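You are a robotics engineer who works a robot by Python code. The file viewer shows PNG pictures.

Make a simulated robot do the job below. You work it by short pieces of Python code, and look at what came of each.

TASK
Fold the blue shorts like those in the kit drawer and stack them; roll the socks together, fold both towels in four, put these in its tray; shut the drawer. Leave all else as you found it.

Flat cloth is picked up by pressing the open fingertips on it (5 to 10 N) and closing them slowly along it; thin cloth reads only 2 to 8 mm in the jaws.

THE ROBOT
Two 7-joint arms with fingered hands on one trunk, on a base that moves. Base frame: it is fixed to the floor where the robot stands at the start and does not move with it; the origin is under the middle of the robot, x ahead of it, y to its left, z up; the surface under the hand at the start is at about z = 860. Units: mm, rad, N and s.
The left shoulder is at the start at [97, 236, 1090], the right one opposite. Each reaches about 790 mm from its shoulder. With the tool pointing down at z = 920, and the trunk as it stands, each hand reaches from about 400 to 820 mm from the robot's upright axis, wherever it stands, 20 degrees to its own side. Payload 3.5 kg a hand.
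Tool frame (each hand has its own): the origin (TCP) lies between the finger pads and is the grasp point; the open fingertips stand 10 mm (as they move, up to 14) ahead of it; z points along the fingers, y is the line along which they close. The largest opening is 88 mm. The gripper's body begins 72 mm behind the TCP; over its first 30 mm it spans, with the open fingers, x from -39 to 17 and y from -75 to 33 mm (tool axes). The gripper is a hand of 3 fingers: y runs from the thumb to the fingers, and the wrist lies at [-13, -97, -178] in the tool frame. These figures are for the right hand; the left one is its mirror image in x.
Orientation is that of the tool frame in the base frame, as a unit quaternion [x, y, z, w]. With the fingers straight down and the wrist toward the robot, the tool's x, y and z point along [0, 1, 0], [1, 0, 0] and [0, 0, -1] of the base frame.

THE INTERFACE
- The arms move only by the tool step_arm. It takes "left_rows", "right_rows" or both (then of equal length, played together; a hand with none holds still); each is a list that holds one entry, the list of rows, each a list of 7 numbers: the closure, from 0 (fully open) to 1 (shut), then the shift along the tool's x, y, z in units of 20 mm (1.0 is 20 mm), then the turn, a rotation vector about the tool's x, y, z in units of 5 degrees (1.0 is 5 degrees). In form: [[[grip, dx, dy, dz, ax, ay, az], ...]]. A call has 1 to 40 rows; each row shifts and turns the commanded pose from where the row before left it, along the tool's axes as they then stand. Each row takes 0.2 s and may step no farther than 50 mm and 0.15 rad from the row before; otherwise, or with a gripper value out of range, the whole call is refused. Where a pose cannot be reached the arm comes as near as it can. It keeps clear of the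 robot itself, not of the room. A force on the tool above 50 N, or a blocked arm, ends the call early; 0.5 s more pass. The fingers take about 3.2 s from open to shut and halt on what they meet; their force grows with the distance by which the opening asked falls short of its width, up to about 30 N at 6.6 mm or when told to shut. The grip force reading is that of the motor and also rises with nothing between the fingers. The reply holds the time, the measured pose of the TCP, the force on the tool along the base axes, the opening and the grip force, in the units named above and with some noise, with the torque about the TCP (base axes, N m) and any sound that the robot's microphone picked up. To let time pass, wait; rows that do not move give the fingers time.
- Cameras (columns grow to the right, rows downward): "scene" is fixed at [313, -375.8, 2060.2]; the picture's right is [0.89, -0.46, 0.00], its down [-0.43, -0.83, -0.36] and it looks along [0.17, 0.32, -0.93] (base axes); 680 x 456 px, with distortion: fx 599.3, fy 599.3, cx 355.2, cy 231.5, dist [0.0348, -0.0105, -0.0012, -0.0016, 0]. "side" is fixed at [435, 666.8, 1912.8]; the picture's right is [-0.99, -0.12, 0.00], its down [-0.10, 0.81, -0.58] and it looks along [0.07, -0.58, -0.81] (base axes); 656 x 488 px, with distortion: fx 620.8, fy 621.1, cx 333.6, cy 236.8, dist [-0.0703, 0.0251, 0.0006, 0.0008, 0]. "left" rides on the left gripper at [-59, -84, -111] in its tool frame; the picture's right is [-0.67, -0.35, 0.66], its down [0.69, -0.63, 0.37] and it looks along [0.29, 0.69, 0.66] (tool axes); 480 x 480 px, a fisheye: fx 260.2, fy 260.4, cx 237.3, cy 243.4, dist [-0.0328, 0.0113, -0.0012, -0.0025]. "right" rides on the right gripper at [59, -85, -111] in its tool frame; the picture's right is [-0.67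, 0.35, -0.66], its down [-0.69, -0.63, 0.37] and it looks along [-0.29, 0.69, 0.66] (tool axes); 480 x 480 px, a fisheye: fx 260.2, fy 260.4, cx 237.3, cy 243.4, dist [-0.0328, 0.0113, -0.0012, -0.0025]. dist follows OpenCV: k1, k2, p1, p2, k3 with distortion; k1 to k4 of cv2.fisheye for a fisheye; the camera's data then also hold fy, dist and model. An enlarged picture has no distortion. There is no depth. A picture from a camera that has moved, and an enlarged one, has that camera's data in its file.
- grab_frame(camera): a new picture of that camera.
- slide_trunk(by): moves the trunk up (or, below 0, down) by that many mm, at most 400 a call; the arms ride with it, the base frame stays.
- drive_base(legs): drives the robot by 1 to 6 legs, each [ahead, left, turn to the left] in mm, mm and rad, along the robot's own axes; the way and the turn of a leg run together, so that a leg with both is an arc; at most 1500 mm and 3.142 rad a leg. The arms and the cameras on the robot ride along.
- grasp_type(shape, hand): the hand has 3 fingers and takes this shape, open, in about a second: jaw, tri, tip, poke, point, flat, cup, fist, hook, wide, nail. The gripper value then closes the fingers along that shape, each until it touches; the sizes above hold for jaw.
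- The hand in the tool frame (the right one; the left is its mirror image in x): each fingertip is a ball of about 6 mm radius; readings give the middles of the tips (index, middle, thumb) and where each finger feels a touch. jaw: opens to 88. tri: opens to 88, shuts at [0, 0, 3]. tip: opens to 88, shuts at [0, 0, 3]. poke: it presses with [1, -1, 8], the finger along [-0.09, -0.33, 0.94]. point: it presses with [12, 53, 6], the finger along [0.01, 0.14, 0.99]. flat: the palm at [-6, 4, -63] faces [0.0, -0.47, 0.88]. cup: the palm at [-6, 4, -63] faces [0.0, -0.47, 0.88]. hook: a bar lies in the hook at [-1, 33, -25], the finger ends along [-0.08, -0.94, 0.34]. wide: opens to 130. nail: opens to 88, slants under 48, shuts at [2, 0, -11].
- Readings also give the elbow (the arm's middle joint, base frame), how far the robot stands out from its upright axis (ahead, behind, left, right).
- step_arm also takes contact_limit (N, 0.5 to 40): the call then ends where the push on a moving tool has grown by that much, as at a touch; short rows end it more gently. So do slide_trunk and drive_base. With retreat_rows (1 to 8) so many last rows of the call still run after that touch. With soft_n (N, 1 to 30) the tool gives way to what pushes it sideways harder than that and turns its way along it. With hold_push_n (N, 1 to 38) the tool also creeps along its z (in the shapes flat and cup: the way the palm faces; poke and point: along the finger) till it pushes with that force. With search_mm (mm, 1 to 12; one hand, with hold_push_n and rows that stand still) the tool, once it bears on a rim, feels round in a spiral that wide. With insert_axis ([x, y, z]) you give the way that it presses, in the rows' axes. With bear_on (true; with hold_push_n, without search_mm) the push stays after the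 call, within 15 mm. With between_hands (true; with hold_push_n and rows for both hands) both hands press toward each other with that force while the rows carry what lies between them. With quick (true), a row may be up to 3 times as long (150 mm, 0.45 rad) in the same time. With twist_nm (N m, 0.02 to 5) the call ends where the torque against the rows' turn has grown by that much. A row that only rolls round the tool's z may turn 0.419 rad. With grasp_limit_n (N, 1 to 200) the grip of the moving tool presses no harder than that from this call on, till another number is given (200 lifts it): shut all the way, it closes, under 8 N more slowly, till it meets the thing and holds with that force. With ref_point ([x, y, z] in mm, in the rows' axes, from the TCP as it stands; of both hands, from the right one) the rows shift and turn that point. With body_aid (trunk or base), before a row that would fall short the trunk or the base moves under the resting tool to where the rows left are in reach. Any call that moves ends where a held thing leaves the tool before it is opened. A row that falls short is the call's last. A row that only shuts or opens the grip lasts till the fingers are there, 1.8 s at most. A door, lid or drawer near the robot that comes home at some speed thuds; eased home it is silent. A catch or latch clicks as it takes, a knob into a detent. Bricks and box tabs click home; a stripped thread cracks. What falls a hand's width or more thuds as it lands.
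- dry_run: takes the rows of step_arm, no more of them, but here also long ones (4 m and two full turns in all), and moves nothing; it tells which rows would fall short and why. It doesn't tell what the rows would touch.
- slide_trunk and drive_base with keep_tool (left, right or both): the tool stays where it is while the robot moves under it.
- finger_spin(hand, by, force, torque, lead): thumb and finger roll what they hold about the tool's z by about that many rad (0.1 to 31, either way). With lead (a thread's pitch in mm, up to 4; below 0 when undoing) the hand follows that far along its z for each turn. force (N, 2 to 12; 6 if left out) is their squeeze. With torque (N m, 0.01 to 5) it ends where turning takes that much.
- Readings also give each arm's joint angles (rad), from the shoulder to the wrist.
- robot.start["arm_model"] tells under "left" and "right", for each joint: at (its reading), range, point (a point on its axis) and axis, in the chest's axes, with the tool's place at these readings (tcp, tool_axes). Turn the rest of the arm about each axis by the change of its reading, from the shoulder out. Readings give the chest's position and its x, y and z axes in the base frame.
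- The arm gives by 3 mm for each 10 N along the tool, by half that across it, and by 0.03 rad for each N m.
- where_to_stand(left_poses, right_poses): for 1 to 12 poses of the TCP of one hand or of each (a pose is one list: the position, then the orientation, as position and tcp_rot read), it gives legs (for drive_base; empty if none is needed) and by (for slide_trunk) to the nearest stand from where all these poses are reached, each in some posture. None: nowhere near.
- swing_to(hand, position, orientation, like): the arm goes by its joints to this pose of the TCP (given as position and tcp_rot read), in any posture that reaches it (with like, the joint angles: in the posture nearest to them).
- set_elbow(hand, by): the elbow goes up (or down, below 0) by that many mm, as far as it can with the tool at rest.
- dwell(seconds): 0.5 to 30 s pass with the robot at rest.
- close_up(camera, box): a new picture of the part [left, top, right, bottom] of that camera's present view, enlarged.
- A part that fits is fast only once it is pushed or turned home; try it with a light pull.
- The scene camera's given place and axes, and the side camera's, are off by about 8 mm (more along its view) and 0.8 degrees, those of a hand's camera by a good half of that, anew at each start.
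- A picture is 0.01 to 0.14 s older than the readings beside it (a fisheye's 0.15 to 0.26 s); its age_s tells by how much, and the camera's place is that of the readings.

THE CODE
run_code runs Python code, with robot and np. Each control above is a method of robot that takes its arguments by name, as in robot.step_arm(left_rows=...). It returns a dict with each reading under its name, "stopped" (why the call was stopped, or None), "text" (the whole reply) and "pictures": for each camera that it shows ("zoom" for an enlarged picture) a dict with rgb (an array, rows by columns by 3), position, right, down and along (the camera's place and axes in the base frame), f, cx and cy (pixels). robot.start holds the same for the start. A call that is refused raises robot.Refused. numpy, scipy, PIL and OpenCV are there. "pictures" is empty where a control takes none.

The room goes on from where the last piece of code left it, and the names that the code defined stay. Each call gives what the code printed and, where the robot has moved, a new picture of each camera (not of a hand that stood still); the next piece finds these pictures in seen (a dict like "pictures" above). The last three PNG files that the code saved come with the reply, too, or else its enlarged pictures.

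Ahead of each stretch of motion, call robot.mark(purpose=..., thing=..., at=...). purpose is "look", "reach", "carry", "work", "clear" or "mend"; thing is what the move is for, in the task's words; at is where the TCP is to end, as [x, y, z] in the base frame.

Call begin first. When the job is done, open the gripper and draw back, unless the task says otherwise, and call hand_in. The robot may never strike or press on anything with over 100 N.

Request:
begin()

```text
The code runs in /workdir/runs/start0.
time: 0.0
left_position: [452.2, 260.6, 1068.4]
left_tcp_rot: [0.707, 0.707, 0.0, 0.0]
left_ft_force: [0.0, 0.0, 0.0]
left_torque: [0.0, 0.0, 0.0]
left_finger_gap: 87.7
left_grasp_force: 0.1
left_shape: jaw
left_fingertips: [[-5.2, 48.8, 2.2], [8.7, 50.3, 3.3], [0.4, -49.5, 0.9]]
left_joint angles: [1.395, 1.604, -0.574, 2.265, 2.08, -1.864, 1.649]
left_elbow: [212.0, 507.0, 1158.0]
right_position: [536.0, -98.1, 1070.9]
right_tcp_rot: [0.707, 0.707, -0.001, -0.001]
right_ft_force: [0.0, 0.0, 0.0]
right_torque: [0.0, 0.0, 0.0]
right_finger_gap: 87.7
right_grasp_force: 0.1
right_shape: jaw
right_fingertips: [[5.6, 48.4, 1.6], [-8.3, 50.3, 3.0], [0.3, -50.6, 1.2]]
right_joint angles: [2.058, 1.072, -1.319, 1.902, -2.304, 1.756, -2.368]
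right_elbow: [334.0, -379.0, 1221.0]
trunk travel left (down, up): [-167.0, 287.0]
robot x, y, heading: [-2.6, 0.2, 0.003]
stands out: [600.0, 230.0, 570.0, 440.0]
chest position: [39.2, 0.7, 1086.1]
chest axes: [[0.9756, -0.0001, -0.2198], [0.0, 1.0, -0.0007], [0.2198, 0.0006, 0.9756]]
at 0 s; pictures: scene, right, left, side
```

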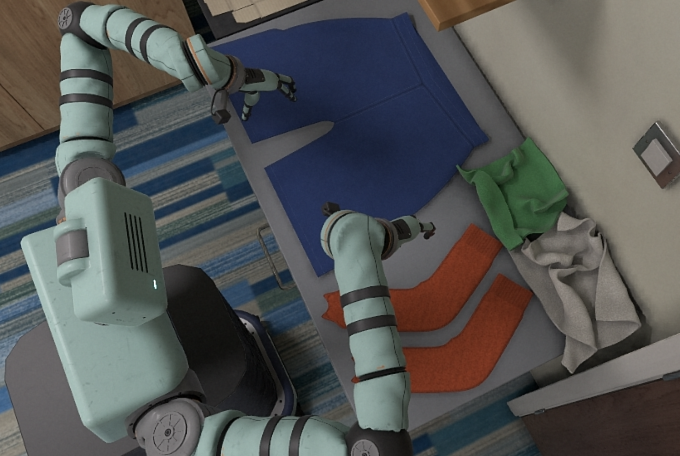

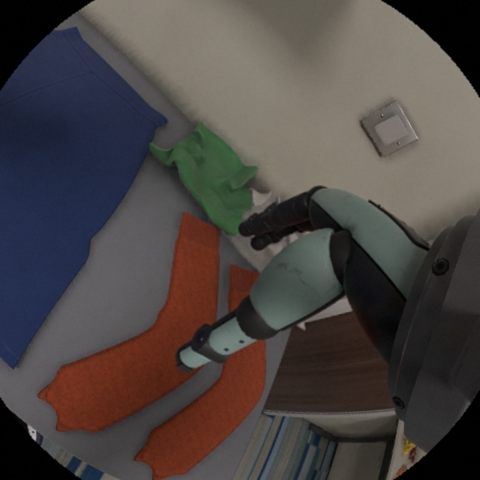

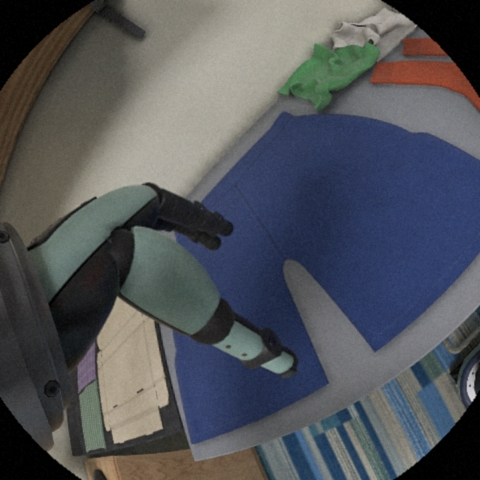

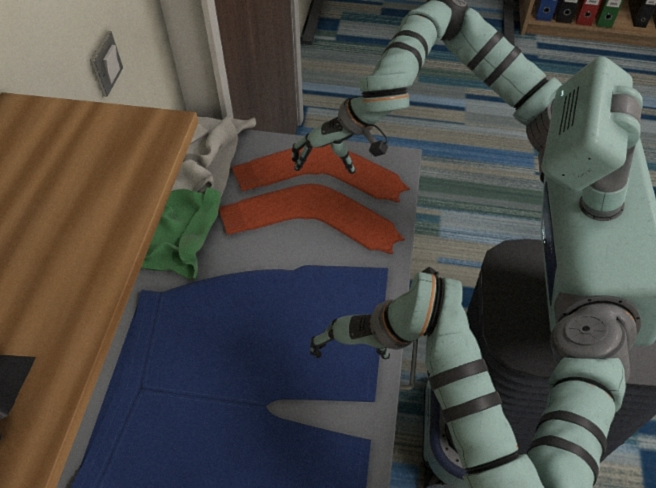

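```python
import numpy as np, cv2, json
from PIL import Image
s=robot.start
for k,v in s.items():
    if k not in('pictures','text'): print(k, v)
for k,p in s['pictures'].items():
    print(k,{a:(b if a!='rgb' else b.shape) for a,b in p.items()})
def up(p,f=2,name='a.png'):
    im=Image.fromarray(p['rgb']); im=im.resize((im.width*f,im.height*f),Image.LANCZOS); im.save(name)
up(s['pictures']['scene'],2,'a.png'); up(s['pictures']['left'],2,'b.png'); up(s['pictures']['side'],2,'c.png')
```

```text
stopped None
time 0.0
left_position [452.2, 260.6, 1068.4]
left_tcp_rot [0.707, 0.707, 0.0, 0.0]
left_ft_force [0.0, 0.0, 0.0]
left_torque [0.0, 0.0, 0.0]
left_finger_gap 87.7
left_grasp_force 0.1
left_shape jaw
left_fingertips [[-5.2, 48.8, 2.2], [8.7, 50.3, 3.3], [0.4, -49.5, 0.9]]
left_joint angles [1.395, 1.604, -0.574, 2.265, 2.08, -1.864, 1.649]
left_elbow [212.0, 507.0, 1158.0]
right_position [536.0, -98.1, 1070.9]
right_tcp_rot [0.707, 0.707, -0.001, -0.001]
right_ft_force [0.0, 0.0, 0.0]
right_torque [0.0, 0.0, 0.0]
right_finger_gap 87.7
right_grasp_force 0.1
right_shape jaw
right_fingertips [[5.6, 48.4, 1.6], [-8.3, 50.3, 3.0], [0.3, -50.6, 1.2]]
right_joint angles [2.058, 1.072, -1.319, 1.902, -2.304, 1.756, -2.368]
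right_elbow [334.0, -379.0, 1221.0]
trunk travel left (down, up) [-167.0, 287.0]
robot x, y, heading [-2.6, 0.2, 0.003]
stands out [600.0, 230.0, 570.0, 440.0]
chest position [39.2, 0.7, 1086.1]
chest axes [[0.9756, -0.0001, -0.2198], [0.0, 1.0, -0.0007], [0.2198, 0.0006, 0.9756]]
arm_model {'left': {'at': [1.39434, 1.60431, -0.57369, 2.26474, 2.08043, -1.86454, 1.64951], 'range': [[-1.15192, 2.96706], [-0.40143, 2.56563], [-2.56563, 2.56563], [0.03491, 2.51327], [-2.86234, 2.86234], [-2.86234, 2.86234], [-3.00197, 3.00197]], 'point': [[35.9, 172.3, 0.7], [55.4, 234.8, 16.5], [78.7, 319.3, 38.4], [152.3, 506.2, 108.6], [201.6, 440.8, 158.6], [268.2, 271.7, 227.4], [310.2, 271.7, 191.9]], 'axis': [[0.0012, -0.9552, -0.2961], [0.1723, -0.2915, 0.9409], [-0.2583, -0.9352, -0.2424], [0.7049, -0.0108, -0.7092], [-0.3427, 0.8703, -0.3539], [-0.9386, 0.0676, -0.3383], [-0.7651, -0.0013, 0.6439]], 'slides': [False, False, False, False, False, False, False], 'tcp': [402.3, 259.2, 75.7], 'tool_axes': [[-0.0009, 1.0, 0.001], [0.9747, 0.0006, 0.2235], [0.2235, 0.0012, -0.9747]]}, 'right': {'at': [2.05809, 1.07163, -1.31895, 1.90328, -2.30349, 1.7565, -2.36789], 'range': [[-1.15192, 2.96706], [-0.40143, 2.56563], [-2.56563, 2.56563], [0.03491, 2.51327], [-2.86234, 2.86234], [-2.86234, 2.86234], [-3.00197, 3.00197]], 'point': [[35.9, -173.7, 0.5], [53.4, -232.5, 28.4], [110.5, -283.7, 76.2], [257.4, -379.5, 196.5], [301.7, -299.3, 224.9], [349.6, -112.4, 248.2], [391.6, -112.3, 212.7]], 'axis': [[-0.0009, -0.9555, 0.2949], [0.4713, -0.2605, -0.8426], [0.6316, -0.5672, 0.5286], [-0.6099, 0.0575, 0.7904], [0.2464, 0.9617, 0.1201], [-0.0084, 0.6202, -0.7844], [0.7642, 0.001, -0.645]], 'slides': [False, False, False, False, False, False, False], 'tcp': [483.6, -99.5, 96.4], 'tool_axes': [[-0.0005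, 1.0, 0.0009], [0.975, 0.0003, 0.2221], [0.2221, 0.001, -0.975]]}}
scene {'position': array([ 313. , -375.8, 2060.2]), 'right': array([ 0.8858, -0.464 ,  0.    ]), 'down': array([-0.4331, -0.8268, -0.3588]), 'along': array([ 0.1665,  0.3178, -0.9334]), 'f': 599.3, 'cx': 355.2, 'cy': 231.5, 'fy': 599.3, 'dist': array([ 0.0348, -0.0105, -0.0012, -0.0016,  0.    ]), 'model': 'radial', 'age_s': 0.086, 'rgb': (456, 680, 3)}
right {'position': array([ 451.9,  -38.8, 1181.9]), 'right': array([ 0.3497, -0.6701,  0.6547]), 'down': array([-0.6293, -0.6857, -0.3657]), 'along': array([ 0.694 , -0.2842, -0.6615]), 'f': 260.2, 'cx': 237.3, 'cy': 243.4, 'fy': 260.4, 'dist': array([-0.0328,  0.0113, -0.0012, -0.0025]), 'model': 'fisheye', 'age_s': 0.208, 'rgb': (480, 480, 3)}
left {'position': array([ 368.6,  201.5, 1179.7]), 'right': array([-0.3478, -0.6695, -0.6564]), 'down': array([-0.6298,  0.6854, -0.3654]), 'along': array([ 0.6945,  0.2863, -0.6601]), 'f': 260.2, 'cx': 237.3, 'cy': 243.4, 'fy': 260.4, 'dist': array([-0.0328,  0.0113, -0.0012, -0.0025]), 'model': 'fisheye', 'age_s': 0.228, 'rgb': (480, 480, 3)}
side {'position': array([ 435. ,  666.8, 1912.8]), 'right': array([-0.9926, -0.1214,  0.    ]), 'down': array([-0.0988,  0.808 , -0.5809]), 'along': array([ 0.0705, -0.5766, -0.814 ]), 'f': 620.8, 'cx': 333.6, 'cy': 236.8, 'fy': 621.1, 'dist': array([-0.0703,  0.0251,  0.0006,  0.0008,  0.    ]), 'model': 'radial', 'age_s': 0.101, 'rgb': (488, 656, 3)}
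at 0 s; pictures: a.png, b.png, c.png
```

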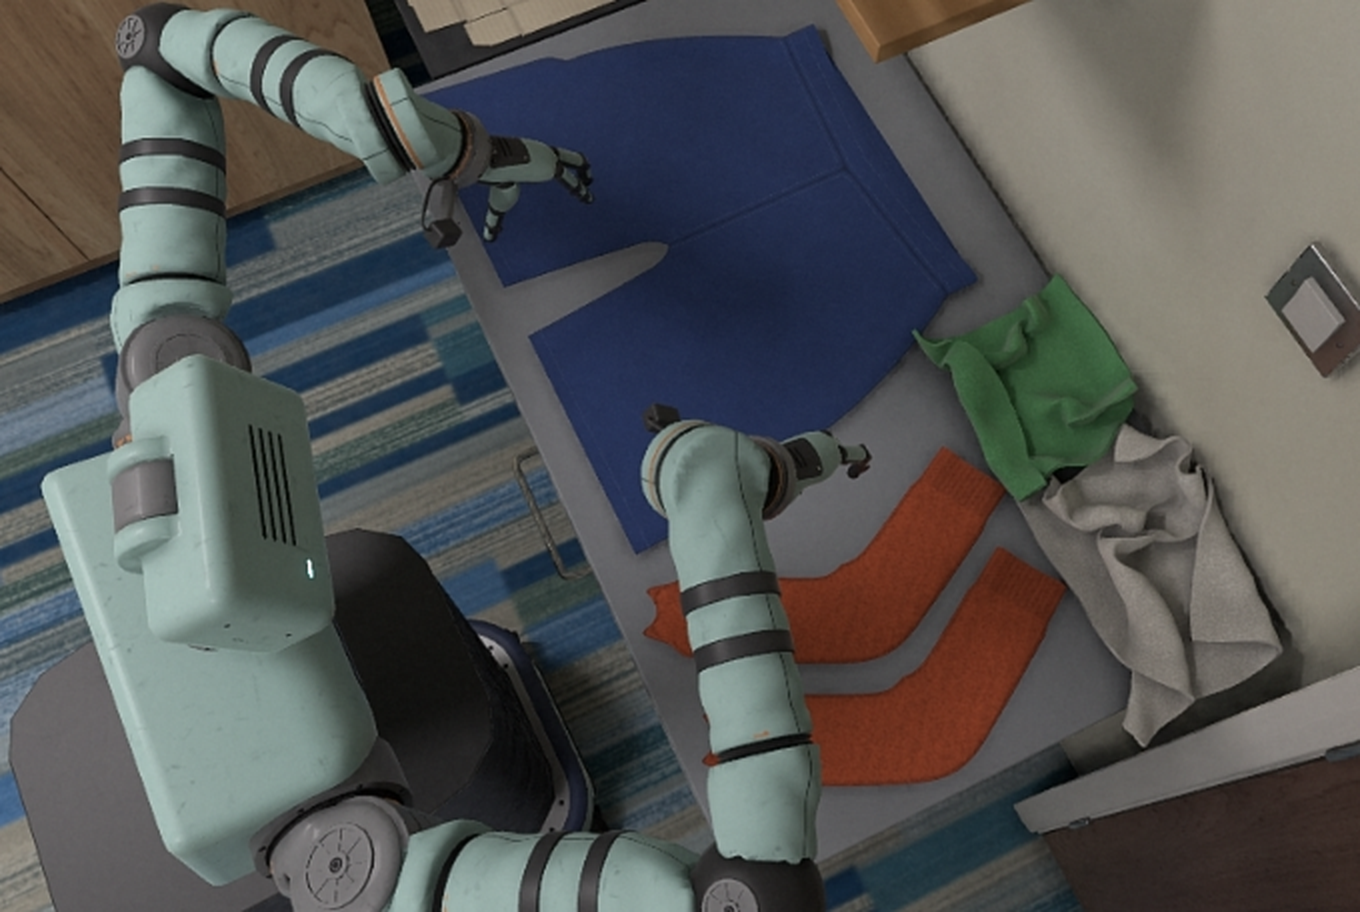

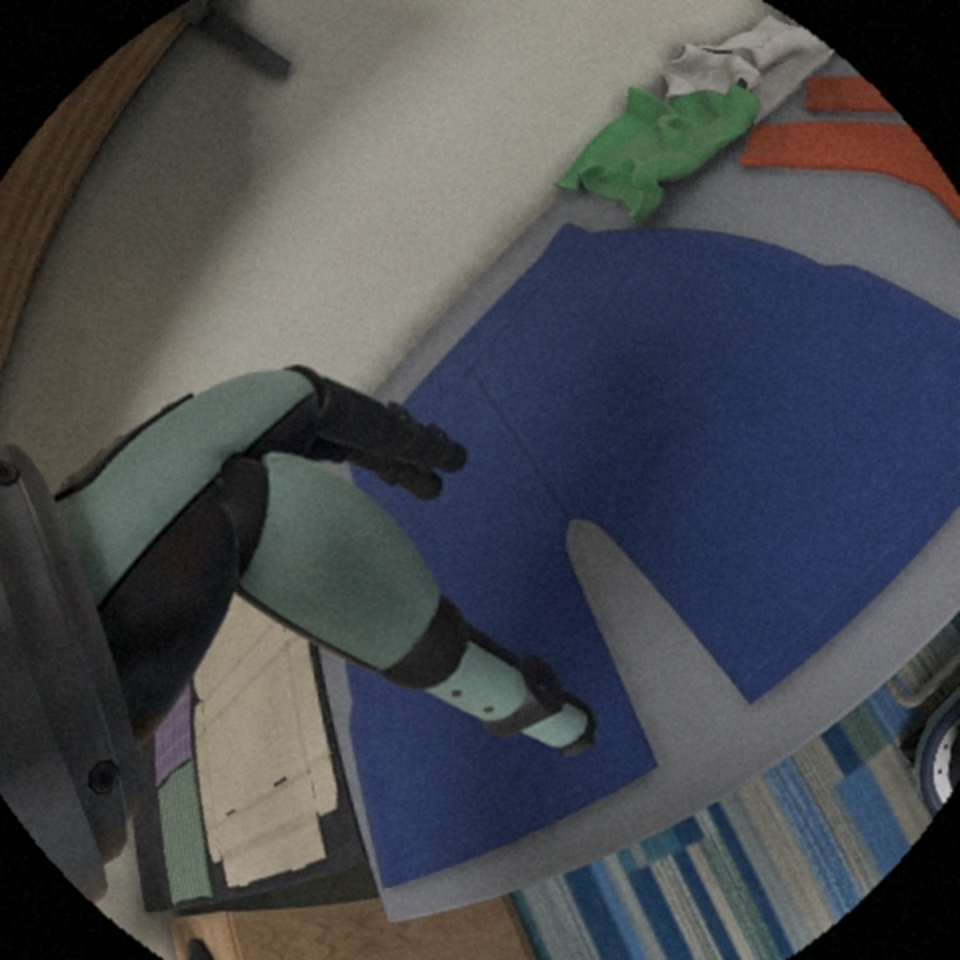

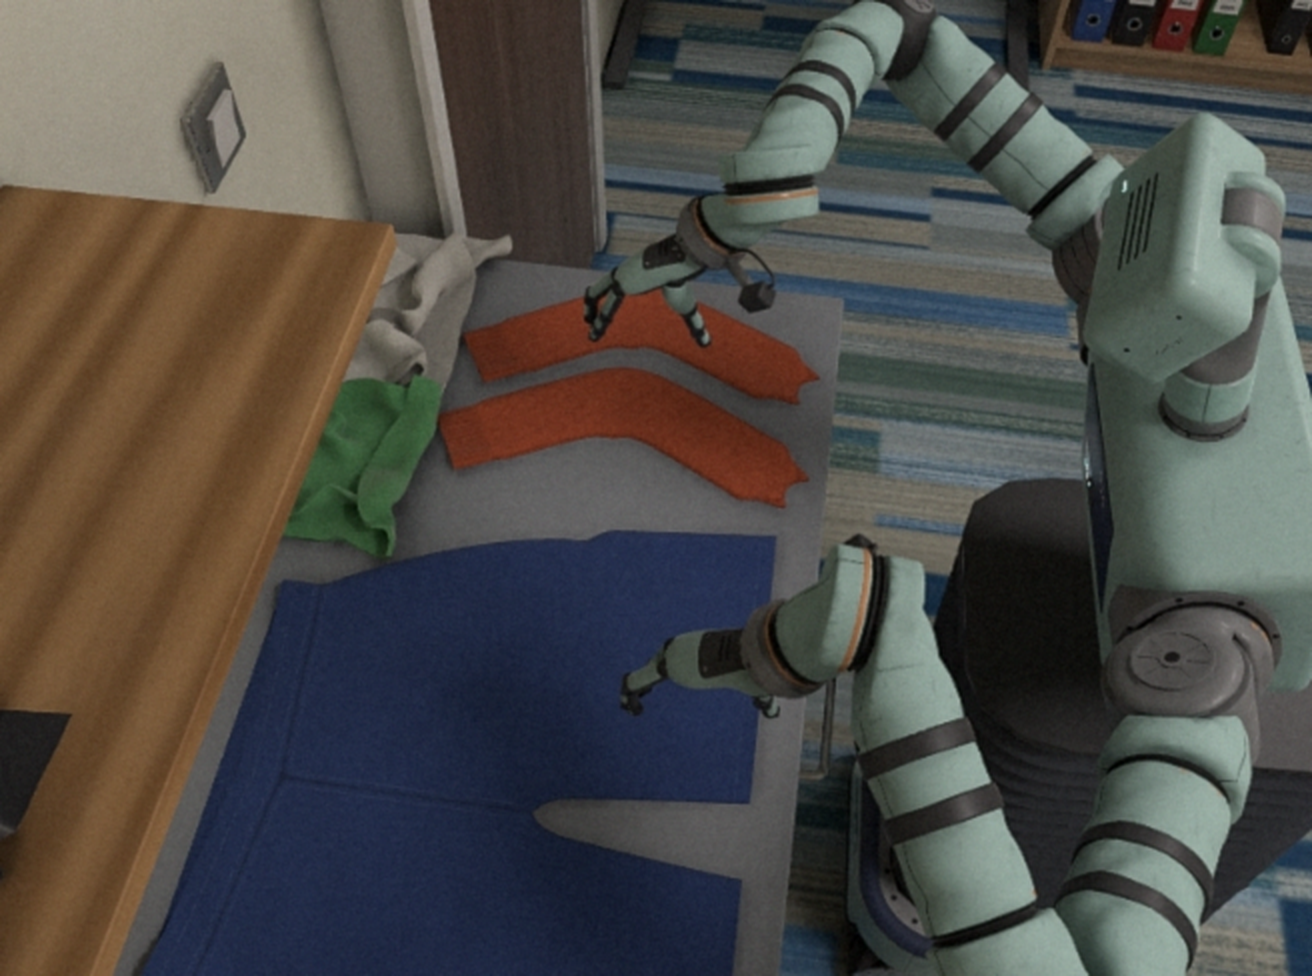

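```python
def zoom(cam,box,name):
    r=robot.close_up(camera=cam,box=box); p=r['pictures']['zoom']; Image.fromarray(p['rgb']).save(name); return p
z1=zoom('left',[40,280,220,480],'a.png'); print({a:(b if a!='rgb' else b.shape) for a,b in z1.items()})
z2=zoom('scene',[170,0,350,80],'b.png')
z3=zoom('scene',[430,110,670,390],'c.png')
```

```text
{'position': array([ 368.6,  201.5, 1179.7]), 'right': array([-0.3478, -0.6695, -0.6564]), 'down': array([-0.6298,  0.6854, -0.3654]), 'along': array([ 0.6945,  0.2863, -0.6601]), 'f': 231.0, 'cx': 495.2, 'cy': -15.6, 'age_s': 0.228, 'rgb': (480, 480, 3)}
at 0 s; pictures: a.png, b.png, c.png
```

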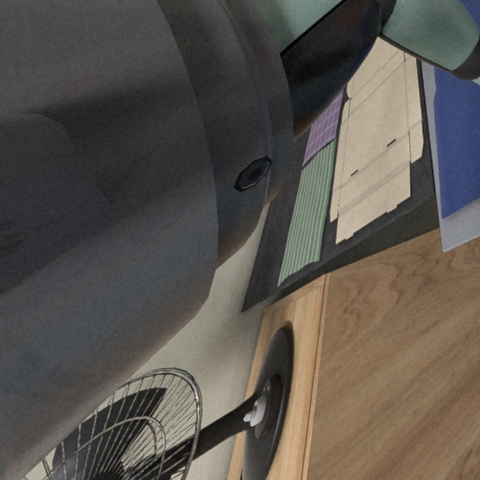

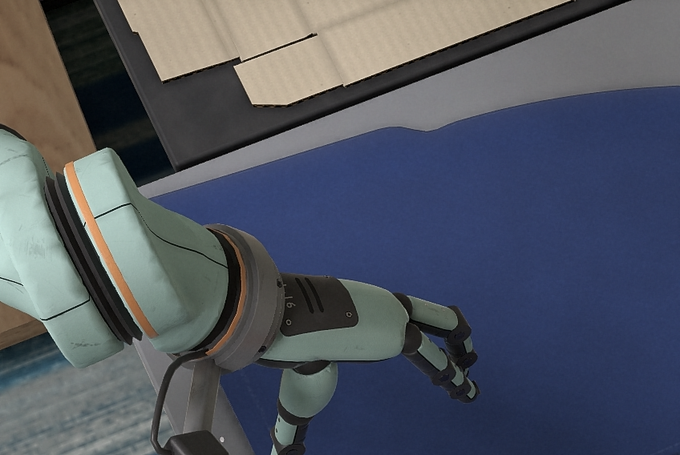

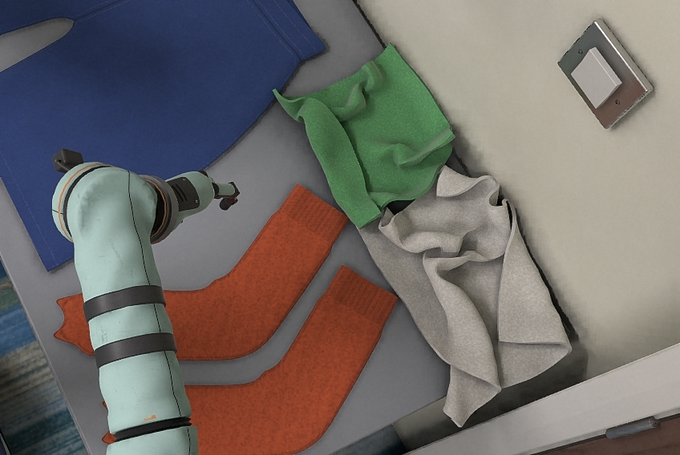

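```python
from scipy.spatial.transform import Rotation as Rot
def proj(p,P):
    P=np.asarray(P,float); d=P-np.asarray(p['position'])
    x=d@np.asarray(p['right']); y=d@np.asarray(p['down']); z=d@np.asarray(p['along'])
    m=p.get('model'); f=p['f']; fy=p.get('fy',f)
    if m=='fisheye':
        r=np.hypot(x,y); th=np.arctan2(r,z); k=p['dist']
        td=th*(1+k[0]*th**2+k[1]*th**4+k[2]*th**6+k[3]*th**8)
        s=np.where(r>1e-9,td/np.maximum(r,1e-9),0); a=x*s;b=y*s
        bad=th>1.25
    else:
        zz=np.where(z>1,z,1); a=x/zz;b=y/zz; bad=z<=1
        if m is not None and 'dist' in p:
            k1,k2,p1,p2,k3=p['dist']; r2=a*a+b*b; g=1+k1*r2+k2*r2*r2+k3*r2**3
            bad=bad|(r2>1.0)
            a,b=a*g+2*p1*a*b+p2*(r2+2*a*a), b*g+p1*(r2+2*b*b)+2*p2*a*b
    u=f*a+p['cx']; v=fy*b+p['cy']
    return np.stack([np.where(bad,-1000,u),np.where(bad,-1000,v)],-1)
def ray(p,uv):
    m=p.get('model'); f=p['f']; fy=p.get('fy',f)
    K=np.array([[f,0,p['cx']],[0,fy,p['cy']],[0,0,1.]])
    pt=np.array([[uv]],float)
    if m=='fisheye':
        a=(uv[0]-p['cx'])/f;b=(uv[1]-p['cy'])/fy; td=np.hypot(a,b); th=td;k=p['dist']
        for i in range(30): th=td/(1+k[0]*th**2+k[1]*th**4+k[2]*th**6+k[3]*th**8)
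        v=np.array([a/td*np.sin(th),b/td*np.sin(th),np.cos(th)])
    elif m is not None:
        a,b=cv2.undistortPoints(pt,K,np.array(p['dist']))[0,0]; v=np.array([a,b,1])
    else:
        v=np.array([(uv[0]-p['cx'])/f,(uv[1]-p['cy'])/fy,1])
    d=v[0]*np.asarray(p['right'])+v[1]*np.asarray(p['down'])+v[2]*np.asarray(p['along'])
    return np.asarray(p['position'],float), d/np.linalg.norm(d)
def onz(p,uv,z):
    o,d=ray(p,uv); return o+d*(z-o[2])/d[2]
def tri(*obs):
    A=np.zeros((3,3));b=np.zeros(3); R=[ray(p,uv) for p,uv in obs]
    for o,d in R:
        M=np.eye(3)-np.outer(d,d);A+=M;b+=M@o
    X=np.linalg.solve(A,b); return X.round(1),[round(float(np.linalg.norm(np.cross(X-o,d))),1) for o,d in R]
def ortho(p,z,xr=(250,1000),yr=(-550,650),s=1.0,grid=50,gain=1.0):
    # picture: up = +x, left = +y
    xs=np.arange(xr[1],xr[0],-1/s); ys=np.arange(yr[1],yr[0],-1/s)
    X,Y=np.meshgrid(xs,ys,indexing='ij'); uv=proj(p,np.stack([X,Y,np.full_like(X,z)],-1)).astype(np.float32)
    im=cv2.remap(p['rgb'],uv[...,0],uv[...,1],cv2.INTER_CUBIC)
    if gain!=1: im=np.clip(im.astype(float)*gain,0,255).astype(np.uint8)
    im=np.ascontiguousarray(im)
    if grid:
        ov=im.copy()
        for x in range(int(np.ceil(xr[0]/grid))*grid,int(xr[1])+1,grid):
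            r=int(round((xr[1]-x)*s)); cv2.line(ov,(0,r),(im.shape[1],r),(255,255,255),1)
        for y in range(int(np.ceil(yr[0]/grid))*grid,int(yr[1])+1,grid):
            c=int(round((yr[1]-y)*s)); cv2.line(ov,(c,0),(c,im.shape[0]),(255,255,255),1)
        im=cv2.addWeighted(ov,0.22,im,0.78,0)
        for x in range(int(np.ceil(xr[0]/grid))*grid,int(xr[1])+1,grid):
            r=int(round((xr[1]-x)*s)); cv2.putText(im,str(x),(2,r+4),0,0.4,(255,255,0),1)
        for y in range(int(np.ceil(yr[0]/grid))*grid,int(yr[1])+1,grid):
            c=int(round((yr[1]-y)*s)); cv2.putText(im,str(y),(c-14,12),0,0.4,(255,255,0),1)
    return im
def save(im,n): Image.fromarray(im).save(n)
P0=s['pictures']
save(ortho(P0['scene'],860,gain=1.3),'a.png'); save(ortho(P0['side'],860,gain=1.3),'b.png')
za=robot.close_up(camera='scene',box=[220,190,340,320])['pictures']['zoom']; zb=robot.close_up(camera='side',box=[360,290,470,410])['pictures']['zoom']
h=min(za['rgb'].shape[0],zb['rgb'].shape[0]); print(za['rgb'].shape,zb['rgb'].shape)
save(np.hstack([za['rgb'][:h],zb['rgb'][:h]]),'c.png')
```

```text
(455, 680, 3) (489, 656, 3)
at 0 s; pictures: a.png, b.png, c.png
```

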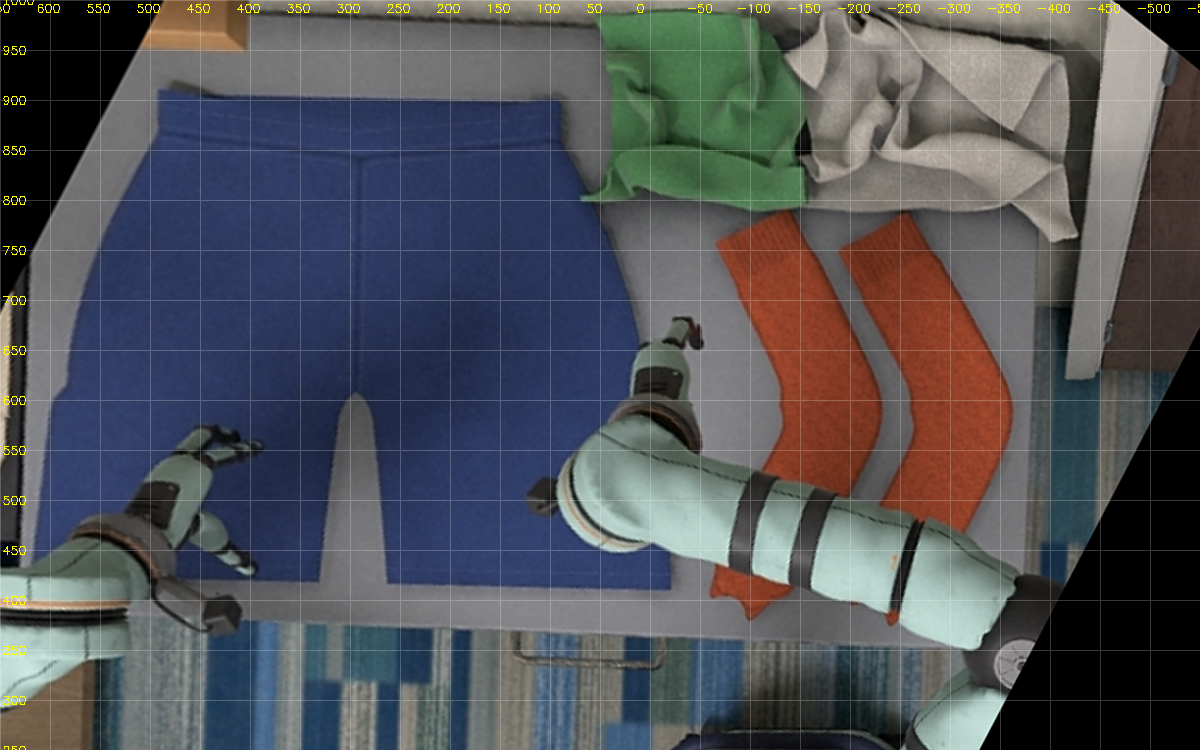

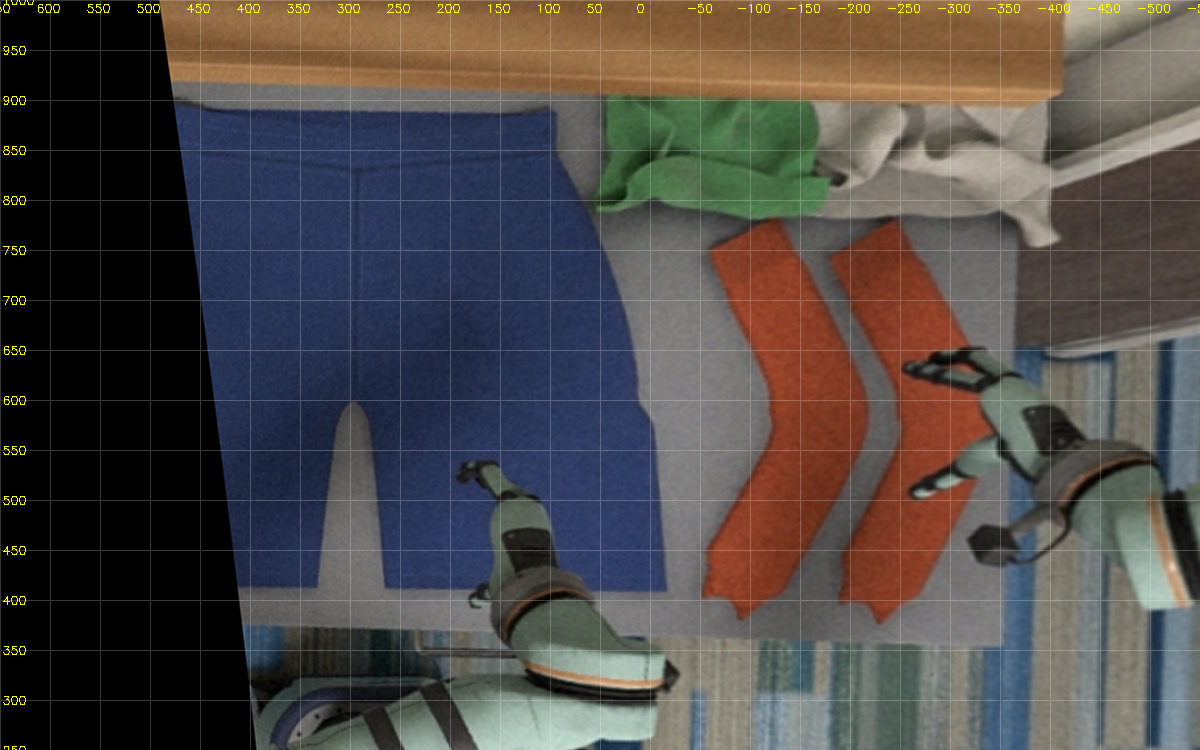

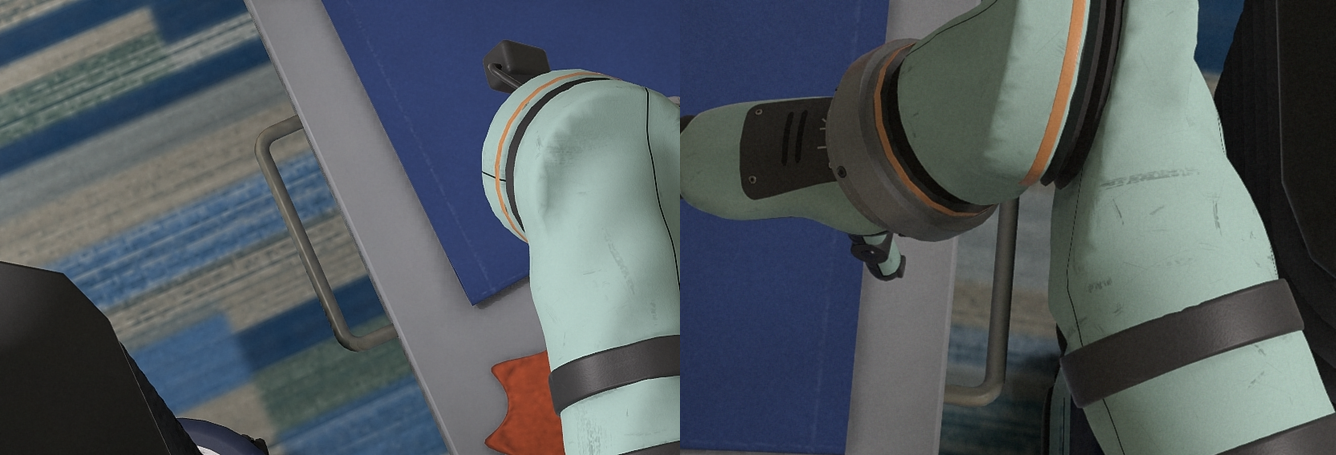

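```python
print('handle +y corner',tri((za,(262,143)),(zb,(995-680,396))))
S,D,L,Rr=P0['scene'],P0['side'],P0['left'],P0['right']
print('crotch',tri((S,(333.5,122.5)),(D,(267,408))), tri((S,(333.5,122.5)),(D,(267,408)),(L,(288,260))))
print('R leg inner',tri((S,(264,168.5)),(D,(375,401))), tri((S,(264,168.5)),(D,(375,401)),(L,(376,352))))
print('L leg inner',tri((S,(252,143.5)),(D,(370.5,440))), tri((S,(252,143.5)),(D,(370.5,440)),(L,(329,383))))
print('R leg outer',tri((S,(318.5,276.5)),(D,(388,268))),tri((S,(318.5,276.5)),(D,(388,268)),(Rr,(14,367))))
print('R waist',tri((S,(488,140.5)),(D,(140,290))),tri((S,(488,140.5)),(D,(140,290)),(Rr,(168,121)),(L,(284,111.5))))
print('shelf corner top',tri((S,(439,24)),(D,(196,113))))
for z in (700,750,800): print(z,onz(za,(262,143),z),onz(za,(349,342),z),onz(zb,(315,396),z))
zl=robot.close_up(camera='left',box=[400,270,480,400])['pictures']['zoom']; save(zl['rgb'],'a.png')
up(Rr,2,'b.png')
```

```text
handle +y corner (array([341.7, 182. , 740.6]), [4.3, 4.3])
crotch (array([603.6, 297.3, 854.2]), [5.4, 5.4]) (array([604.6, 291.7, 851.2]), [7.8, 7.6, 10.0])
R leg inner (array([413.9, 262.7, 856.7]), [3.1, 3.1]) (array([412. , 259.2, 853.7]), [6.6, 2.9, 7.2])
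L leg inner (array([415.9, 332.8, 857. ]), [3.4, 3.4]) (array([414.3, 330.6, 852.4]), [6.5, 2.2, 5.8])
R leg outer (array([410.6, -19.1, 855.4]), [2.5, 2.5]) (array([408.5, -18.6, 857.5]), [4.6, 1.1, 4.1])
R waist (array([897.1,  91.1, 853.3]), [3.3, 3.3]) (array([891.1,  87.8, 865.7]), [3.5, 9.7, 5.7, 12.9])
shelf corner top (array([ 690.9,   92.8, 1352.8]), [5.0, 5.0])
700 [346.97337473 198.54485853 700.        ] [339.67264185  41.19184478 700.        ] [334.11720615 165.69374541 700.        ]
750 [345.72453726 177.43234351 750.        ] [338.69217421  25.86351641 750.        ] [338.27629231 186.35280934 750.        ]
800 [344.47569978 156.3198285  800.        ] [337.71170656  10.53518805 800.        ] [342.43537847 207.01187327 800.        ]
at 0 s; pictures: a.png, b.png
```

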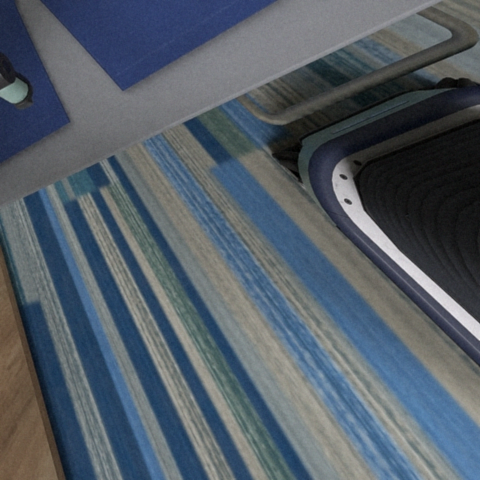

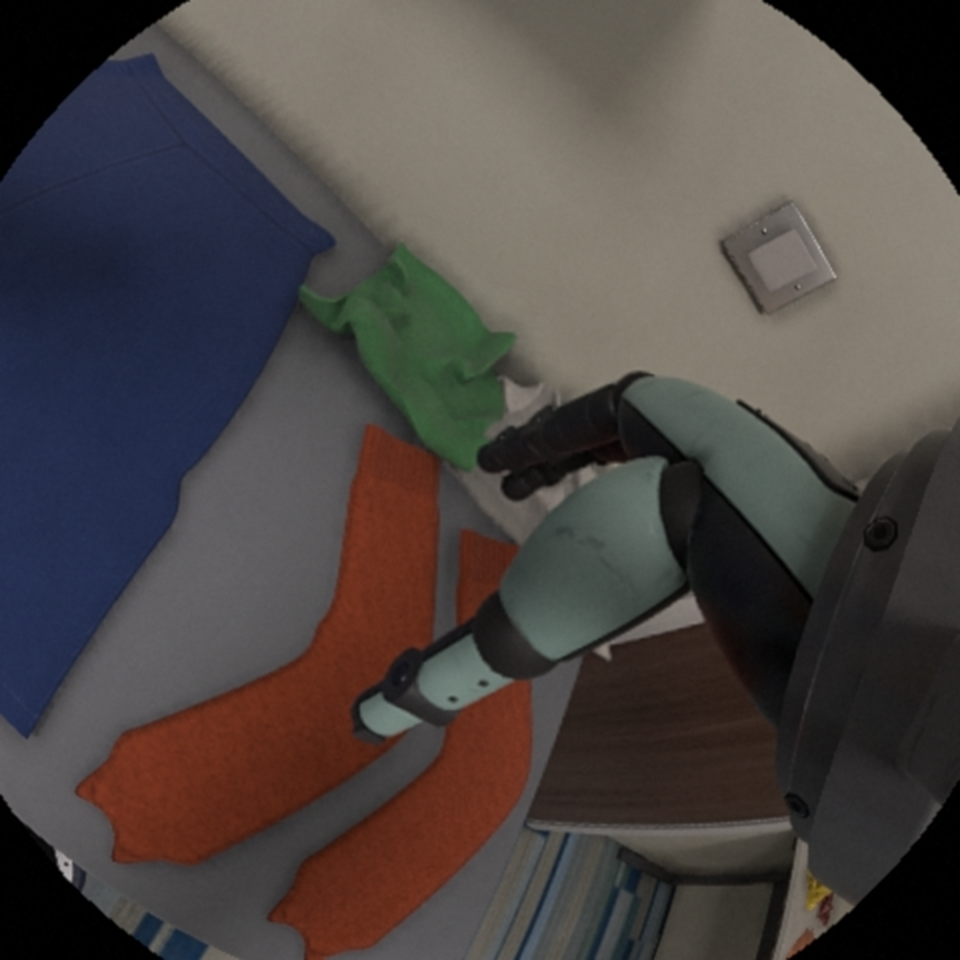

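```python
ST=dict(robot.start)
def upd(r):
    for k,v in r.items():
        if k not in('pictures','text'): ST[k]=v
    return r
def pos(h): return np.array(ST[h+'_position'],float)
def rot(h): return Rot.from_quat(ST[h+'_tcp_rot'])
R0=Rot.from_matrix(np.array([[0,1,0],[1,0,0],[0,0,-1.]]).T)
def ori(yaw=0,tilt=0,roll=0):
    # yaw: deg of tool y about base z (0: thumb toward robot); tilt>0: fingers point toward tool y (forward); roll: about tool y
    return Rot.from_euler('z',yaw,degrees=True)*R0*Rot.from_euler('x',-tilt,degrees=True)*Rot.from_euler('y',roll,degrees=True)
print(ori(0,30).as_matrix().round(2), ori(0,0,20).as_matrix().round(2))
def rows_from(p0,r0,poses):
    rows=[];p=np.array(p0,float);r=r0
    for (q,rq,g) in poses:
        d=r.inv().apply(np.array(q,float)-p)/20; a=(r.inv()*rq).as_rotvec()/np.radians(5)
        rows.append([float(g),*map(float,d),*map(float,a)]); p=np.array(q,float); r=rq
    return rows
def dry(h,targets):
    rows=rows_from(pos(h),rot(h),[(p,r,0) for p,r in targets])
    r=robot.dry_run(**{h+'_rows':[rows]}); return r
r=dry('left',[((340,105,900),ori(0,30)),((340,105,740),ori(0,30))]); print({k:v for k,v in r.items() if k!='pictures'})
def wts(l=None,r=None):
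    kw={}
    if l: kw['left_poses']=[[*map(float,p),*map(float,o.as_quat())] for p,o in l]
    if r: kw['right_poses']=[[*map(float,p),*map(float,o.as_quat())] for p,o in r]
    return robot.where_to_stand(**kw)
for x in (800,900,1000,1100):
    for t in (0,30,50):
        print(x,t,wts(l=[((x,250,862),ori(0,t))])['text'])
za2=robot.close_up(camera='scene',box=[0,230,320,456])['pictures']['zoom']; save(np.clip(za2['rgb']*1.8,0,255).astype(np.uint8),'a.png')
zb2=robot.close_up(camera='side',box=[400,220,656,488])['pictures']['zoom']; save(np.clip(zb2['rgb']*1.8,0,255).astype(np.uint8),'b.png')
```

```text
[[ 0.    0.87  0.5 ]
 [ 1.    0.    0.  ]
 [ 0.    0.5  -0.87]] [[ 0.    1.    0.  ]
 [ 0.94  0.    0.34]
 [ 0.34  0.   -0.94]]
{'stopped': None, 'text': 'left hand would fall short: row 1, 2 (row 1: joint 4 at its end (1 is at the shoulder); short by 196.0 mm and 0.401 rad; another posture of the arm reaches the last pose; with body_aid the robot looks for a place from which the rows are in reach)\nleft fingertips at the last pose, as now bent (base frame): [[383.0, 100.0, 764.0], [384.0, 114.0, 764.0], [297.0, 104.0, 715.0]]', 'left hand would fall short': 'row 1, 2 (row 1: joint 4 at its end (1 is at the shoulder); short by 196.0 mm and 0.401 rad; another posture of the arm reaches the last pose; with body_aid the robot looks for a place from which the rows are in reach)', 'left fingertips at the last pose, as now bent (base frame)': [[383.0, 100.0, 764.0], [384.0, 114.0, 764.0], [297.0, 104.0, 715.0]]}
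800 0 legs: [[150.0, 0.0, 0.0]]
by: 0.0
800 30 legs: [[75.0, 0.0, 0.0]]
by: 0.0
800 50 legs: []
by: -100.0
900 0 legs: [[150.0, 0.0, 0.0], [0.0, 0.0, -0.262]]
by: -100.0
900 30 legs: [[150.0, 0.0, 0.0]]
by: -100.0
900 50 legs: [[150.0, 0.0, 0.0]]
by: -100.0
1000 0 legs: [[150.0, 75.0, 0.0], [0.0, 0.0, -0.262]]
by: -100.0
1000 30 legs: [[150.0, 75.0, 0.0], [0.0, 0.0, -0.262]]
by: -100.0
1000 50 legs: [[150.0, 0.0, 0.0], [0.0, 0.0, -0.262]]
by: -100.0
1100 0 legs: None
by: None
1100 30 legs: [[150.0, 375.0, 0.0], [0.0, 0.0, -1.571]]
by: -100.0
1100 50 legs: [[150.0, 75.0, 0.0], [0.0, 0.0, -0.262]]
by: -100.0
at 0 s; pictures: scene, side, a.png, b.png
```

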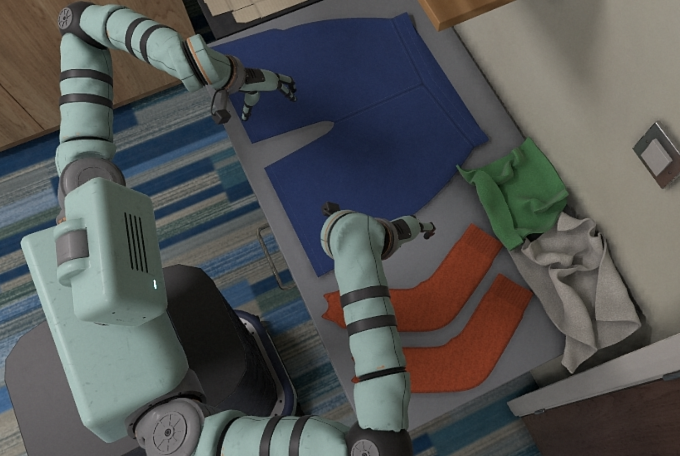

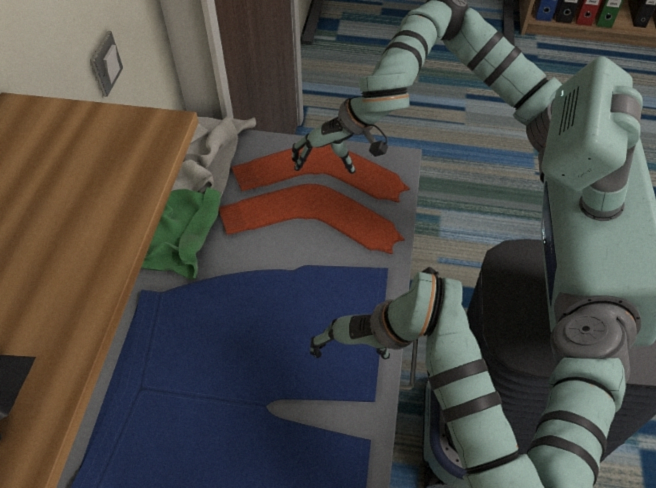

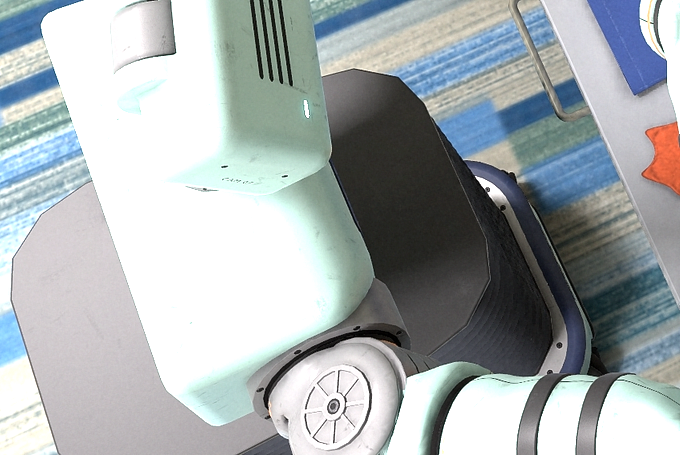

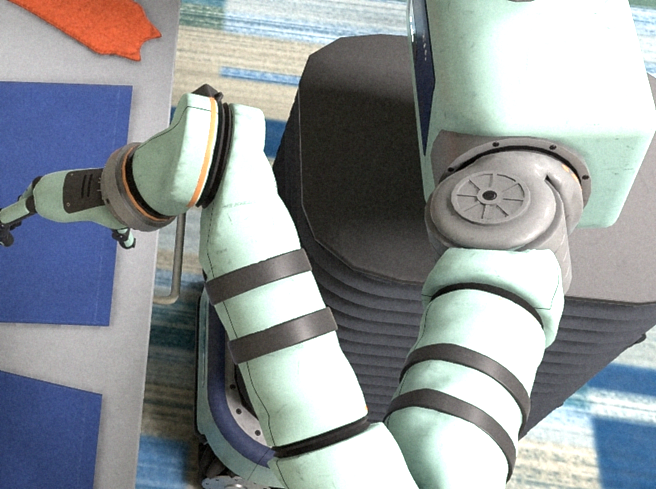

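```python
print(tri((za2,(422,100)),(zb2,(302,215))), tri((za2,(489,246)),(zb2,(300,88))))
print(tri((za2,(355,69)),(zb2,(365,279))))
for z in (150,250,350): print(z,onz(za2,(545,225),z),onz(zb2,(197,350),z))
print(tri((za,(262,143)),(zb,(315,396)),(zl,(278,118))))
print(tri((za,(347,340)),(zl,(472,40))))
r=dry('right',[((700,-100,900),ori(0,0))]); print(r['text'])
for x in (800,900):
  for h,y in (('left',450),('right',100)):
    print(x,h,dry(h,[((x,y,870),ori(0,30))])['text'])
```

```text
(array([210.4,  95.2, 807.3]), [0.7, 0.7]) (array([208.8, -78.5, 796.7]), [1.8, 1.8])
(array([152.9, 162.3, 808.6]), [7.6, 7.6])
150 [249.84233847  62.42507317 150.        ] [249.33688575  19.23184919 150.        ]
250 [253.1486761   39.48375429 250.        ] [259.86917043  55.96705176 250.        ]
350 [256.45501374  16.54243542 350.        ] [270.4014551   92.70225432 350.        ]
(array([338.6, 174.8, 745.6]), [8.3, 9.0, 13.7])
(array([331.9,  23.1, 768.3]), [6.0, 6.0])
every row is in reach
right fingertips at the last pose, as now bent (base frame): [[748.0, -96.0, 900.0], [749.0, -110.0, 899.0], [649.0, -101.0, 901.0]]
800 left every row is in reach
left fingertips at the last pose, as now bent (base frame): [[842.0, 445.0, 895.0], [844.0, 459.0, 895.0], [756.0, 450.0, 846.0]]
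800 right right hand would fall short: row 1 (row 1: the arm is stretched; short by 47.0 mm and 0.07 rad; the last pose is in reach with the trunk moved by -100.0 mm; with body_aid the robot looks for a place from which the rows are in reach)
right fingertips at the last pose, as now bent (base frame): [[843.0, 104.0, 895.0], [844.0, 90.0, 895.0], [757.0, 99.0, 846.0]]
900 left left hand would fall short: row 1 (row 1: the arm is stretched; short by 100.0 mm and 0.087 rad; no clear posture reaches the last pose from here; it does with the base 100.0 mm ahead and 0.0 to the left and the trunk moved by -150.0; with body_aid the robot looks for a place from which the rows are in reach)
left fingertips at the last pose, as now bent (base frame): [[942.0, 445.0, 895.0], [944.0, 459.0, 895.0], [856.0, 450.0, 846.0]]
900 right right hand would fall short: row 1 (row 1: the arm is stretched; short by 148.0 mm and 0.175 rad; no clear posture reaches the last pose from here; it does with the base 71.0 mm ahead and 71.0 to the left and the trunk moved by -150.0; with body_aid the robot looks for a place from which the rows are in reach)
right fingertips at the last pose, as now bent (base frame): [[943.0, 104.0, 895.0], [944.0, 90.0, 895.0], [857.0, 99.0, 846.0]]
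at 0 s; pictures: scene, side
```

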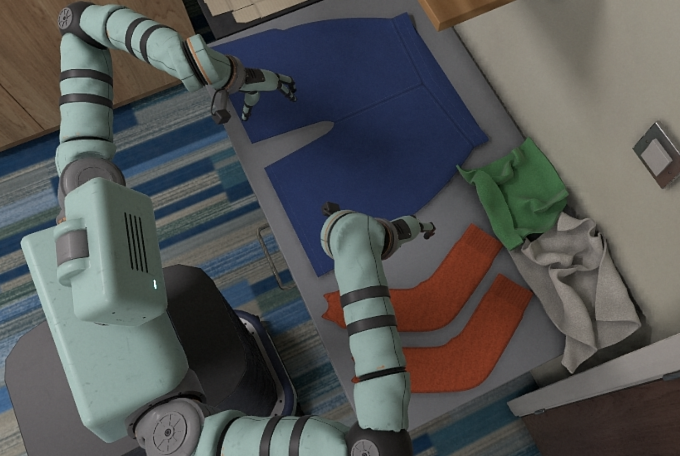

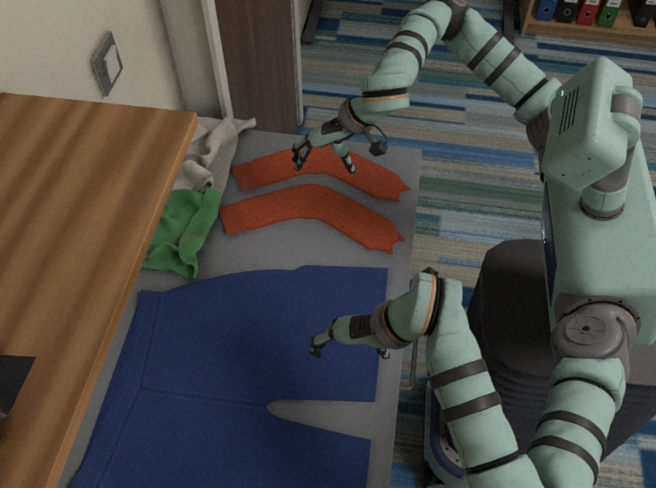

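```python
def interp(p0,r0,p1,r1,n):
    rv=(r0.inv()*r1).as_rotvec()
    return [(np.array(p0)+(np.array(p1)-np.array(p0))*i/n, r0*Rot.from_rotvec(rv*i/n)) for i in range(1,n+1)]
for y in (-150,-250,-330):
  for t in (30,45,60):
    T=interp(pos('right'),rot('right'),(540,y,800),ori(0,t),6)+[((600,y,745),ori(0,t))]+[((x,y,745),ori(0,t)) for x in range(550,200,-50)]
    print(y,t,dry('right',T)['text'].split('\n')[0][:260])
for uv in [(0,150),(0,300),(0,455),(100,455)]: print(uv,onz(S,uv,0).round())
for uv in [(655,30),(655,200),(655,487),(520,35)]: print(uv,onz(D,uv,0).round())
```

```text
-150 30 right hand would fall short: row 4, 5, 6, 7, 8, 9, 10, 11, 12, 13, 14 (row 4: joint 5 at its end (1 is at the shoulder); short by 29.0 mm and 0.052 rad; another posture of the arm reaches the last pose; with body_aid the robot looks for a place from which the 
-150 45 right hand would fall short: row 3, 4, 5, 6, 7, 8, 9, 10, 11, 12, 13, 14 (row 3: joint 5 at its end (1 is at the shoulder); short by 12.0 mm and 0.035 rad; another posture of the arm reaches the last pose; with body_aid the robot looks for a place from which t
-150 60 right hand would fall short: row 3, 4, 5, 6, 7, 8, 9, 10, 11, 12, 13, 14 (row 3: joint 5 at its end (1 is at the shoulder); short by 32.0 mm and 0.122 rad; the last pose is in reach with the trunk moved by -50.0 mm; with body_aid the robot looks for a place fr
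-250 30 right hand would fall short: row 4, 5, 6, 7, 8, 9, 10, 11, 12, 13, 14 (row 4: joint 5 at its end (1 is at the shoulder); short by 46.0 mm and 0.087 rad; another posture of the arm reaches the last pose; with body_aid the robot looks for a place from which the 
-250 45 right hand would fall short: row 3, 4, 5, 6, 7, 8, 9, 10, 11, 12, 13, 14 (row 3: joint 5 at its end (1 is at the shoulder); short by 24.0 mm and 0.052 rad; another posture of the arm reaches the last pose; with body_aid the robot looks for a place from which t
-250 60 right hand would fall short: row 3, 4, 5, 6, 7, 8, 9, 10, 11, 12, 13, 14 (row 3: joint 5 at its end (1 is at the shoulder); short by 47.0 mm and 0.157 rad; another posture of the arm reaches the last pose; with body_aid the robot looks for a place from which t
-330 30 right hand would fall short: row 4, 5, 6, 7, 8, 9, 10, 11, 12, 13, 14 (row 4: joint 5 at its end (1 is at the shoulder); short by 49.0 mm and 0.087 rad; another posture of the arm reaches the last pose; with body_aid the robot looks for a place from which the 
-330 45 right hand would fall short: row 3, 4, 5, 6, 7, 8, 9, 10, 11, 12, 13, 14 (row 3: joint 5 at its end (1 is at the shoulder); short by 33.0 mm and 0.07 rad; another posture of the arm reaches the last pose; with body_aid the robot looks for a place from which th
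-330 60 right hand would fall short: row 3, 4, 5, 6, 7, 8, 9, 10, 11, 12, 13, 14 (row 3: joint 5 at its end (1 is at the shoulder); short by 56.0 mm and 0.157 rad; another posture of the arm reaches the last pose; with body_aid the robot looks for a place from which t
(0, 150) [-369. 1252.    0.]
(0, 300) [-534.  672.    0.]
(0, 455) [-672.  174.    0.]
(100, 455) [-395.   26.    0.]
(655, 30) [ -875. -2181.     0.]
(655, 200) [ -660. -1026.     0.]
(655, 487) [-467.  109.    0.]
(520, 35) [ -176. -2035.     0.]
at 0 s; pictures: scene, side
```

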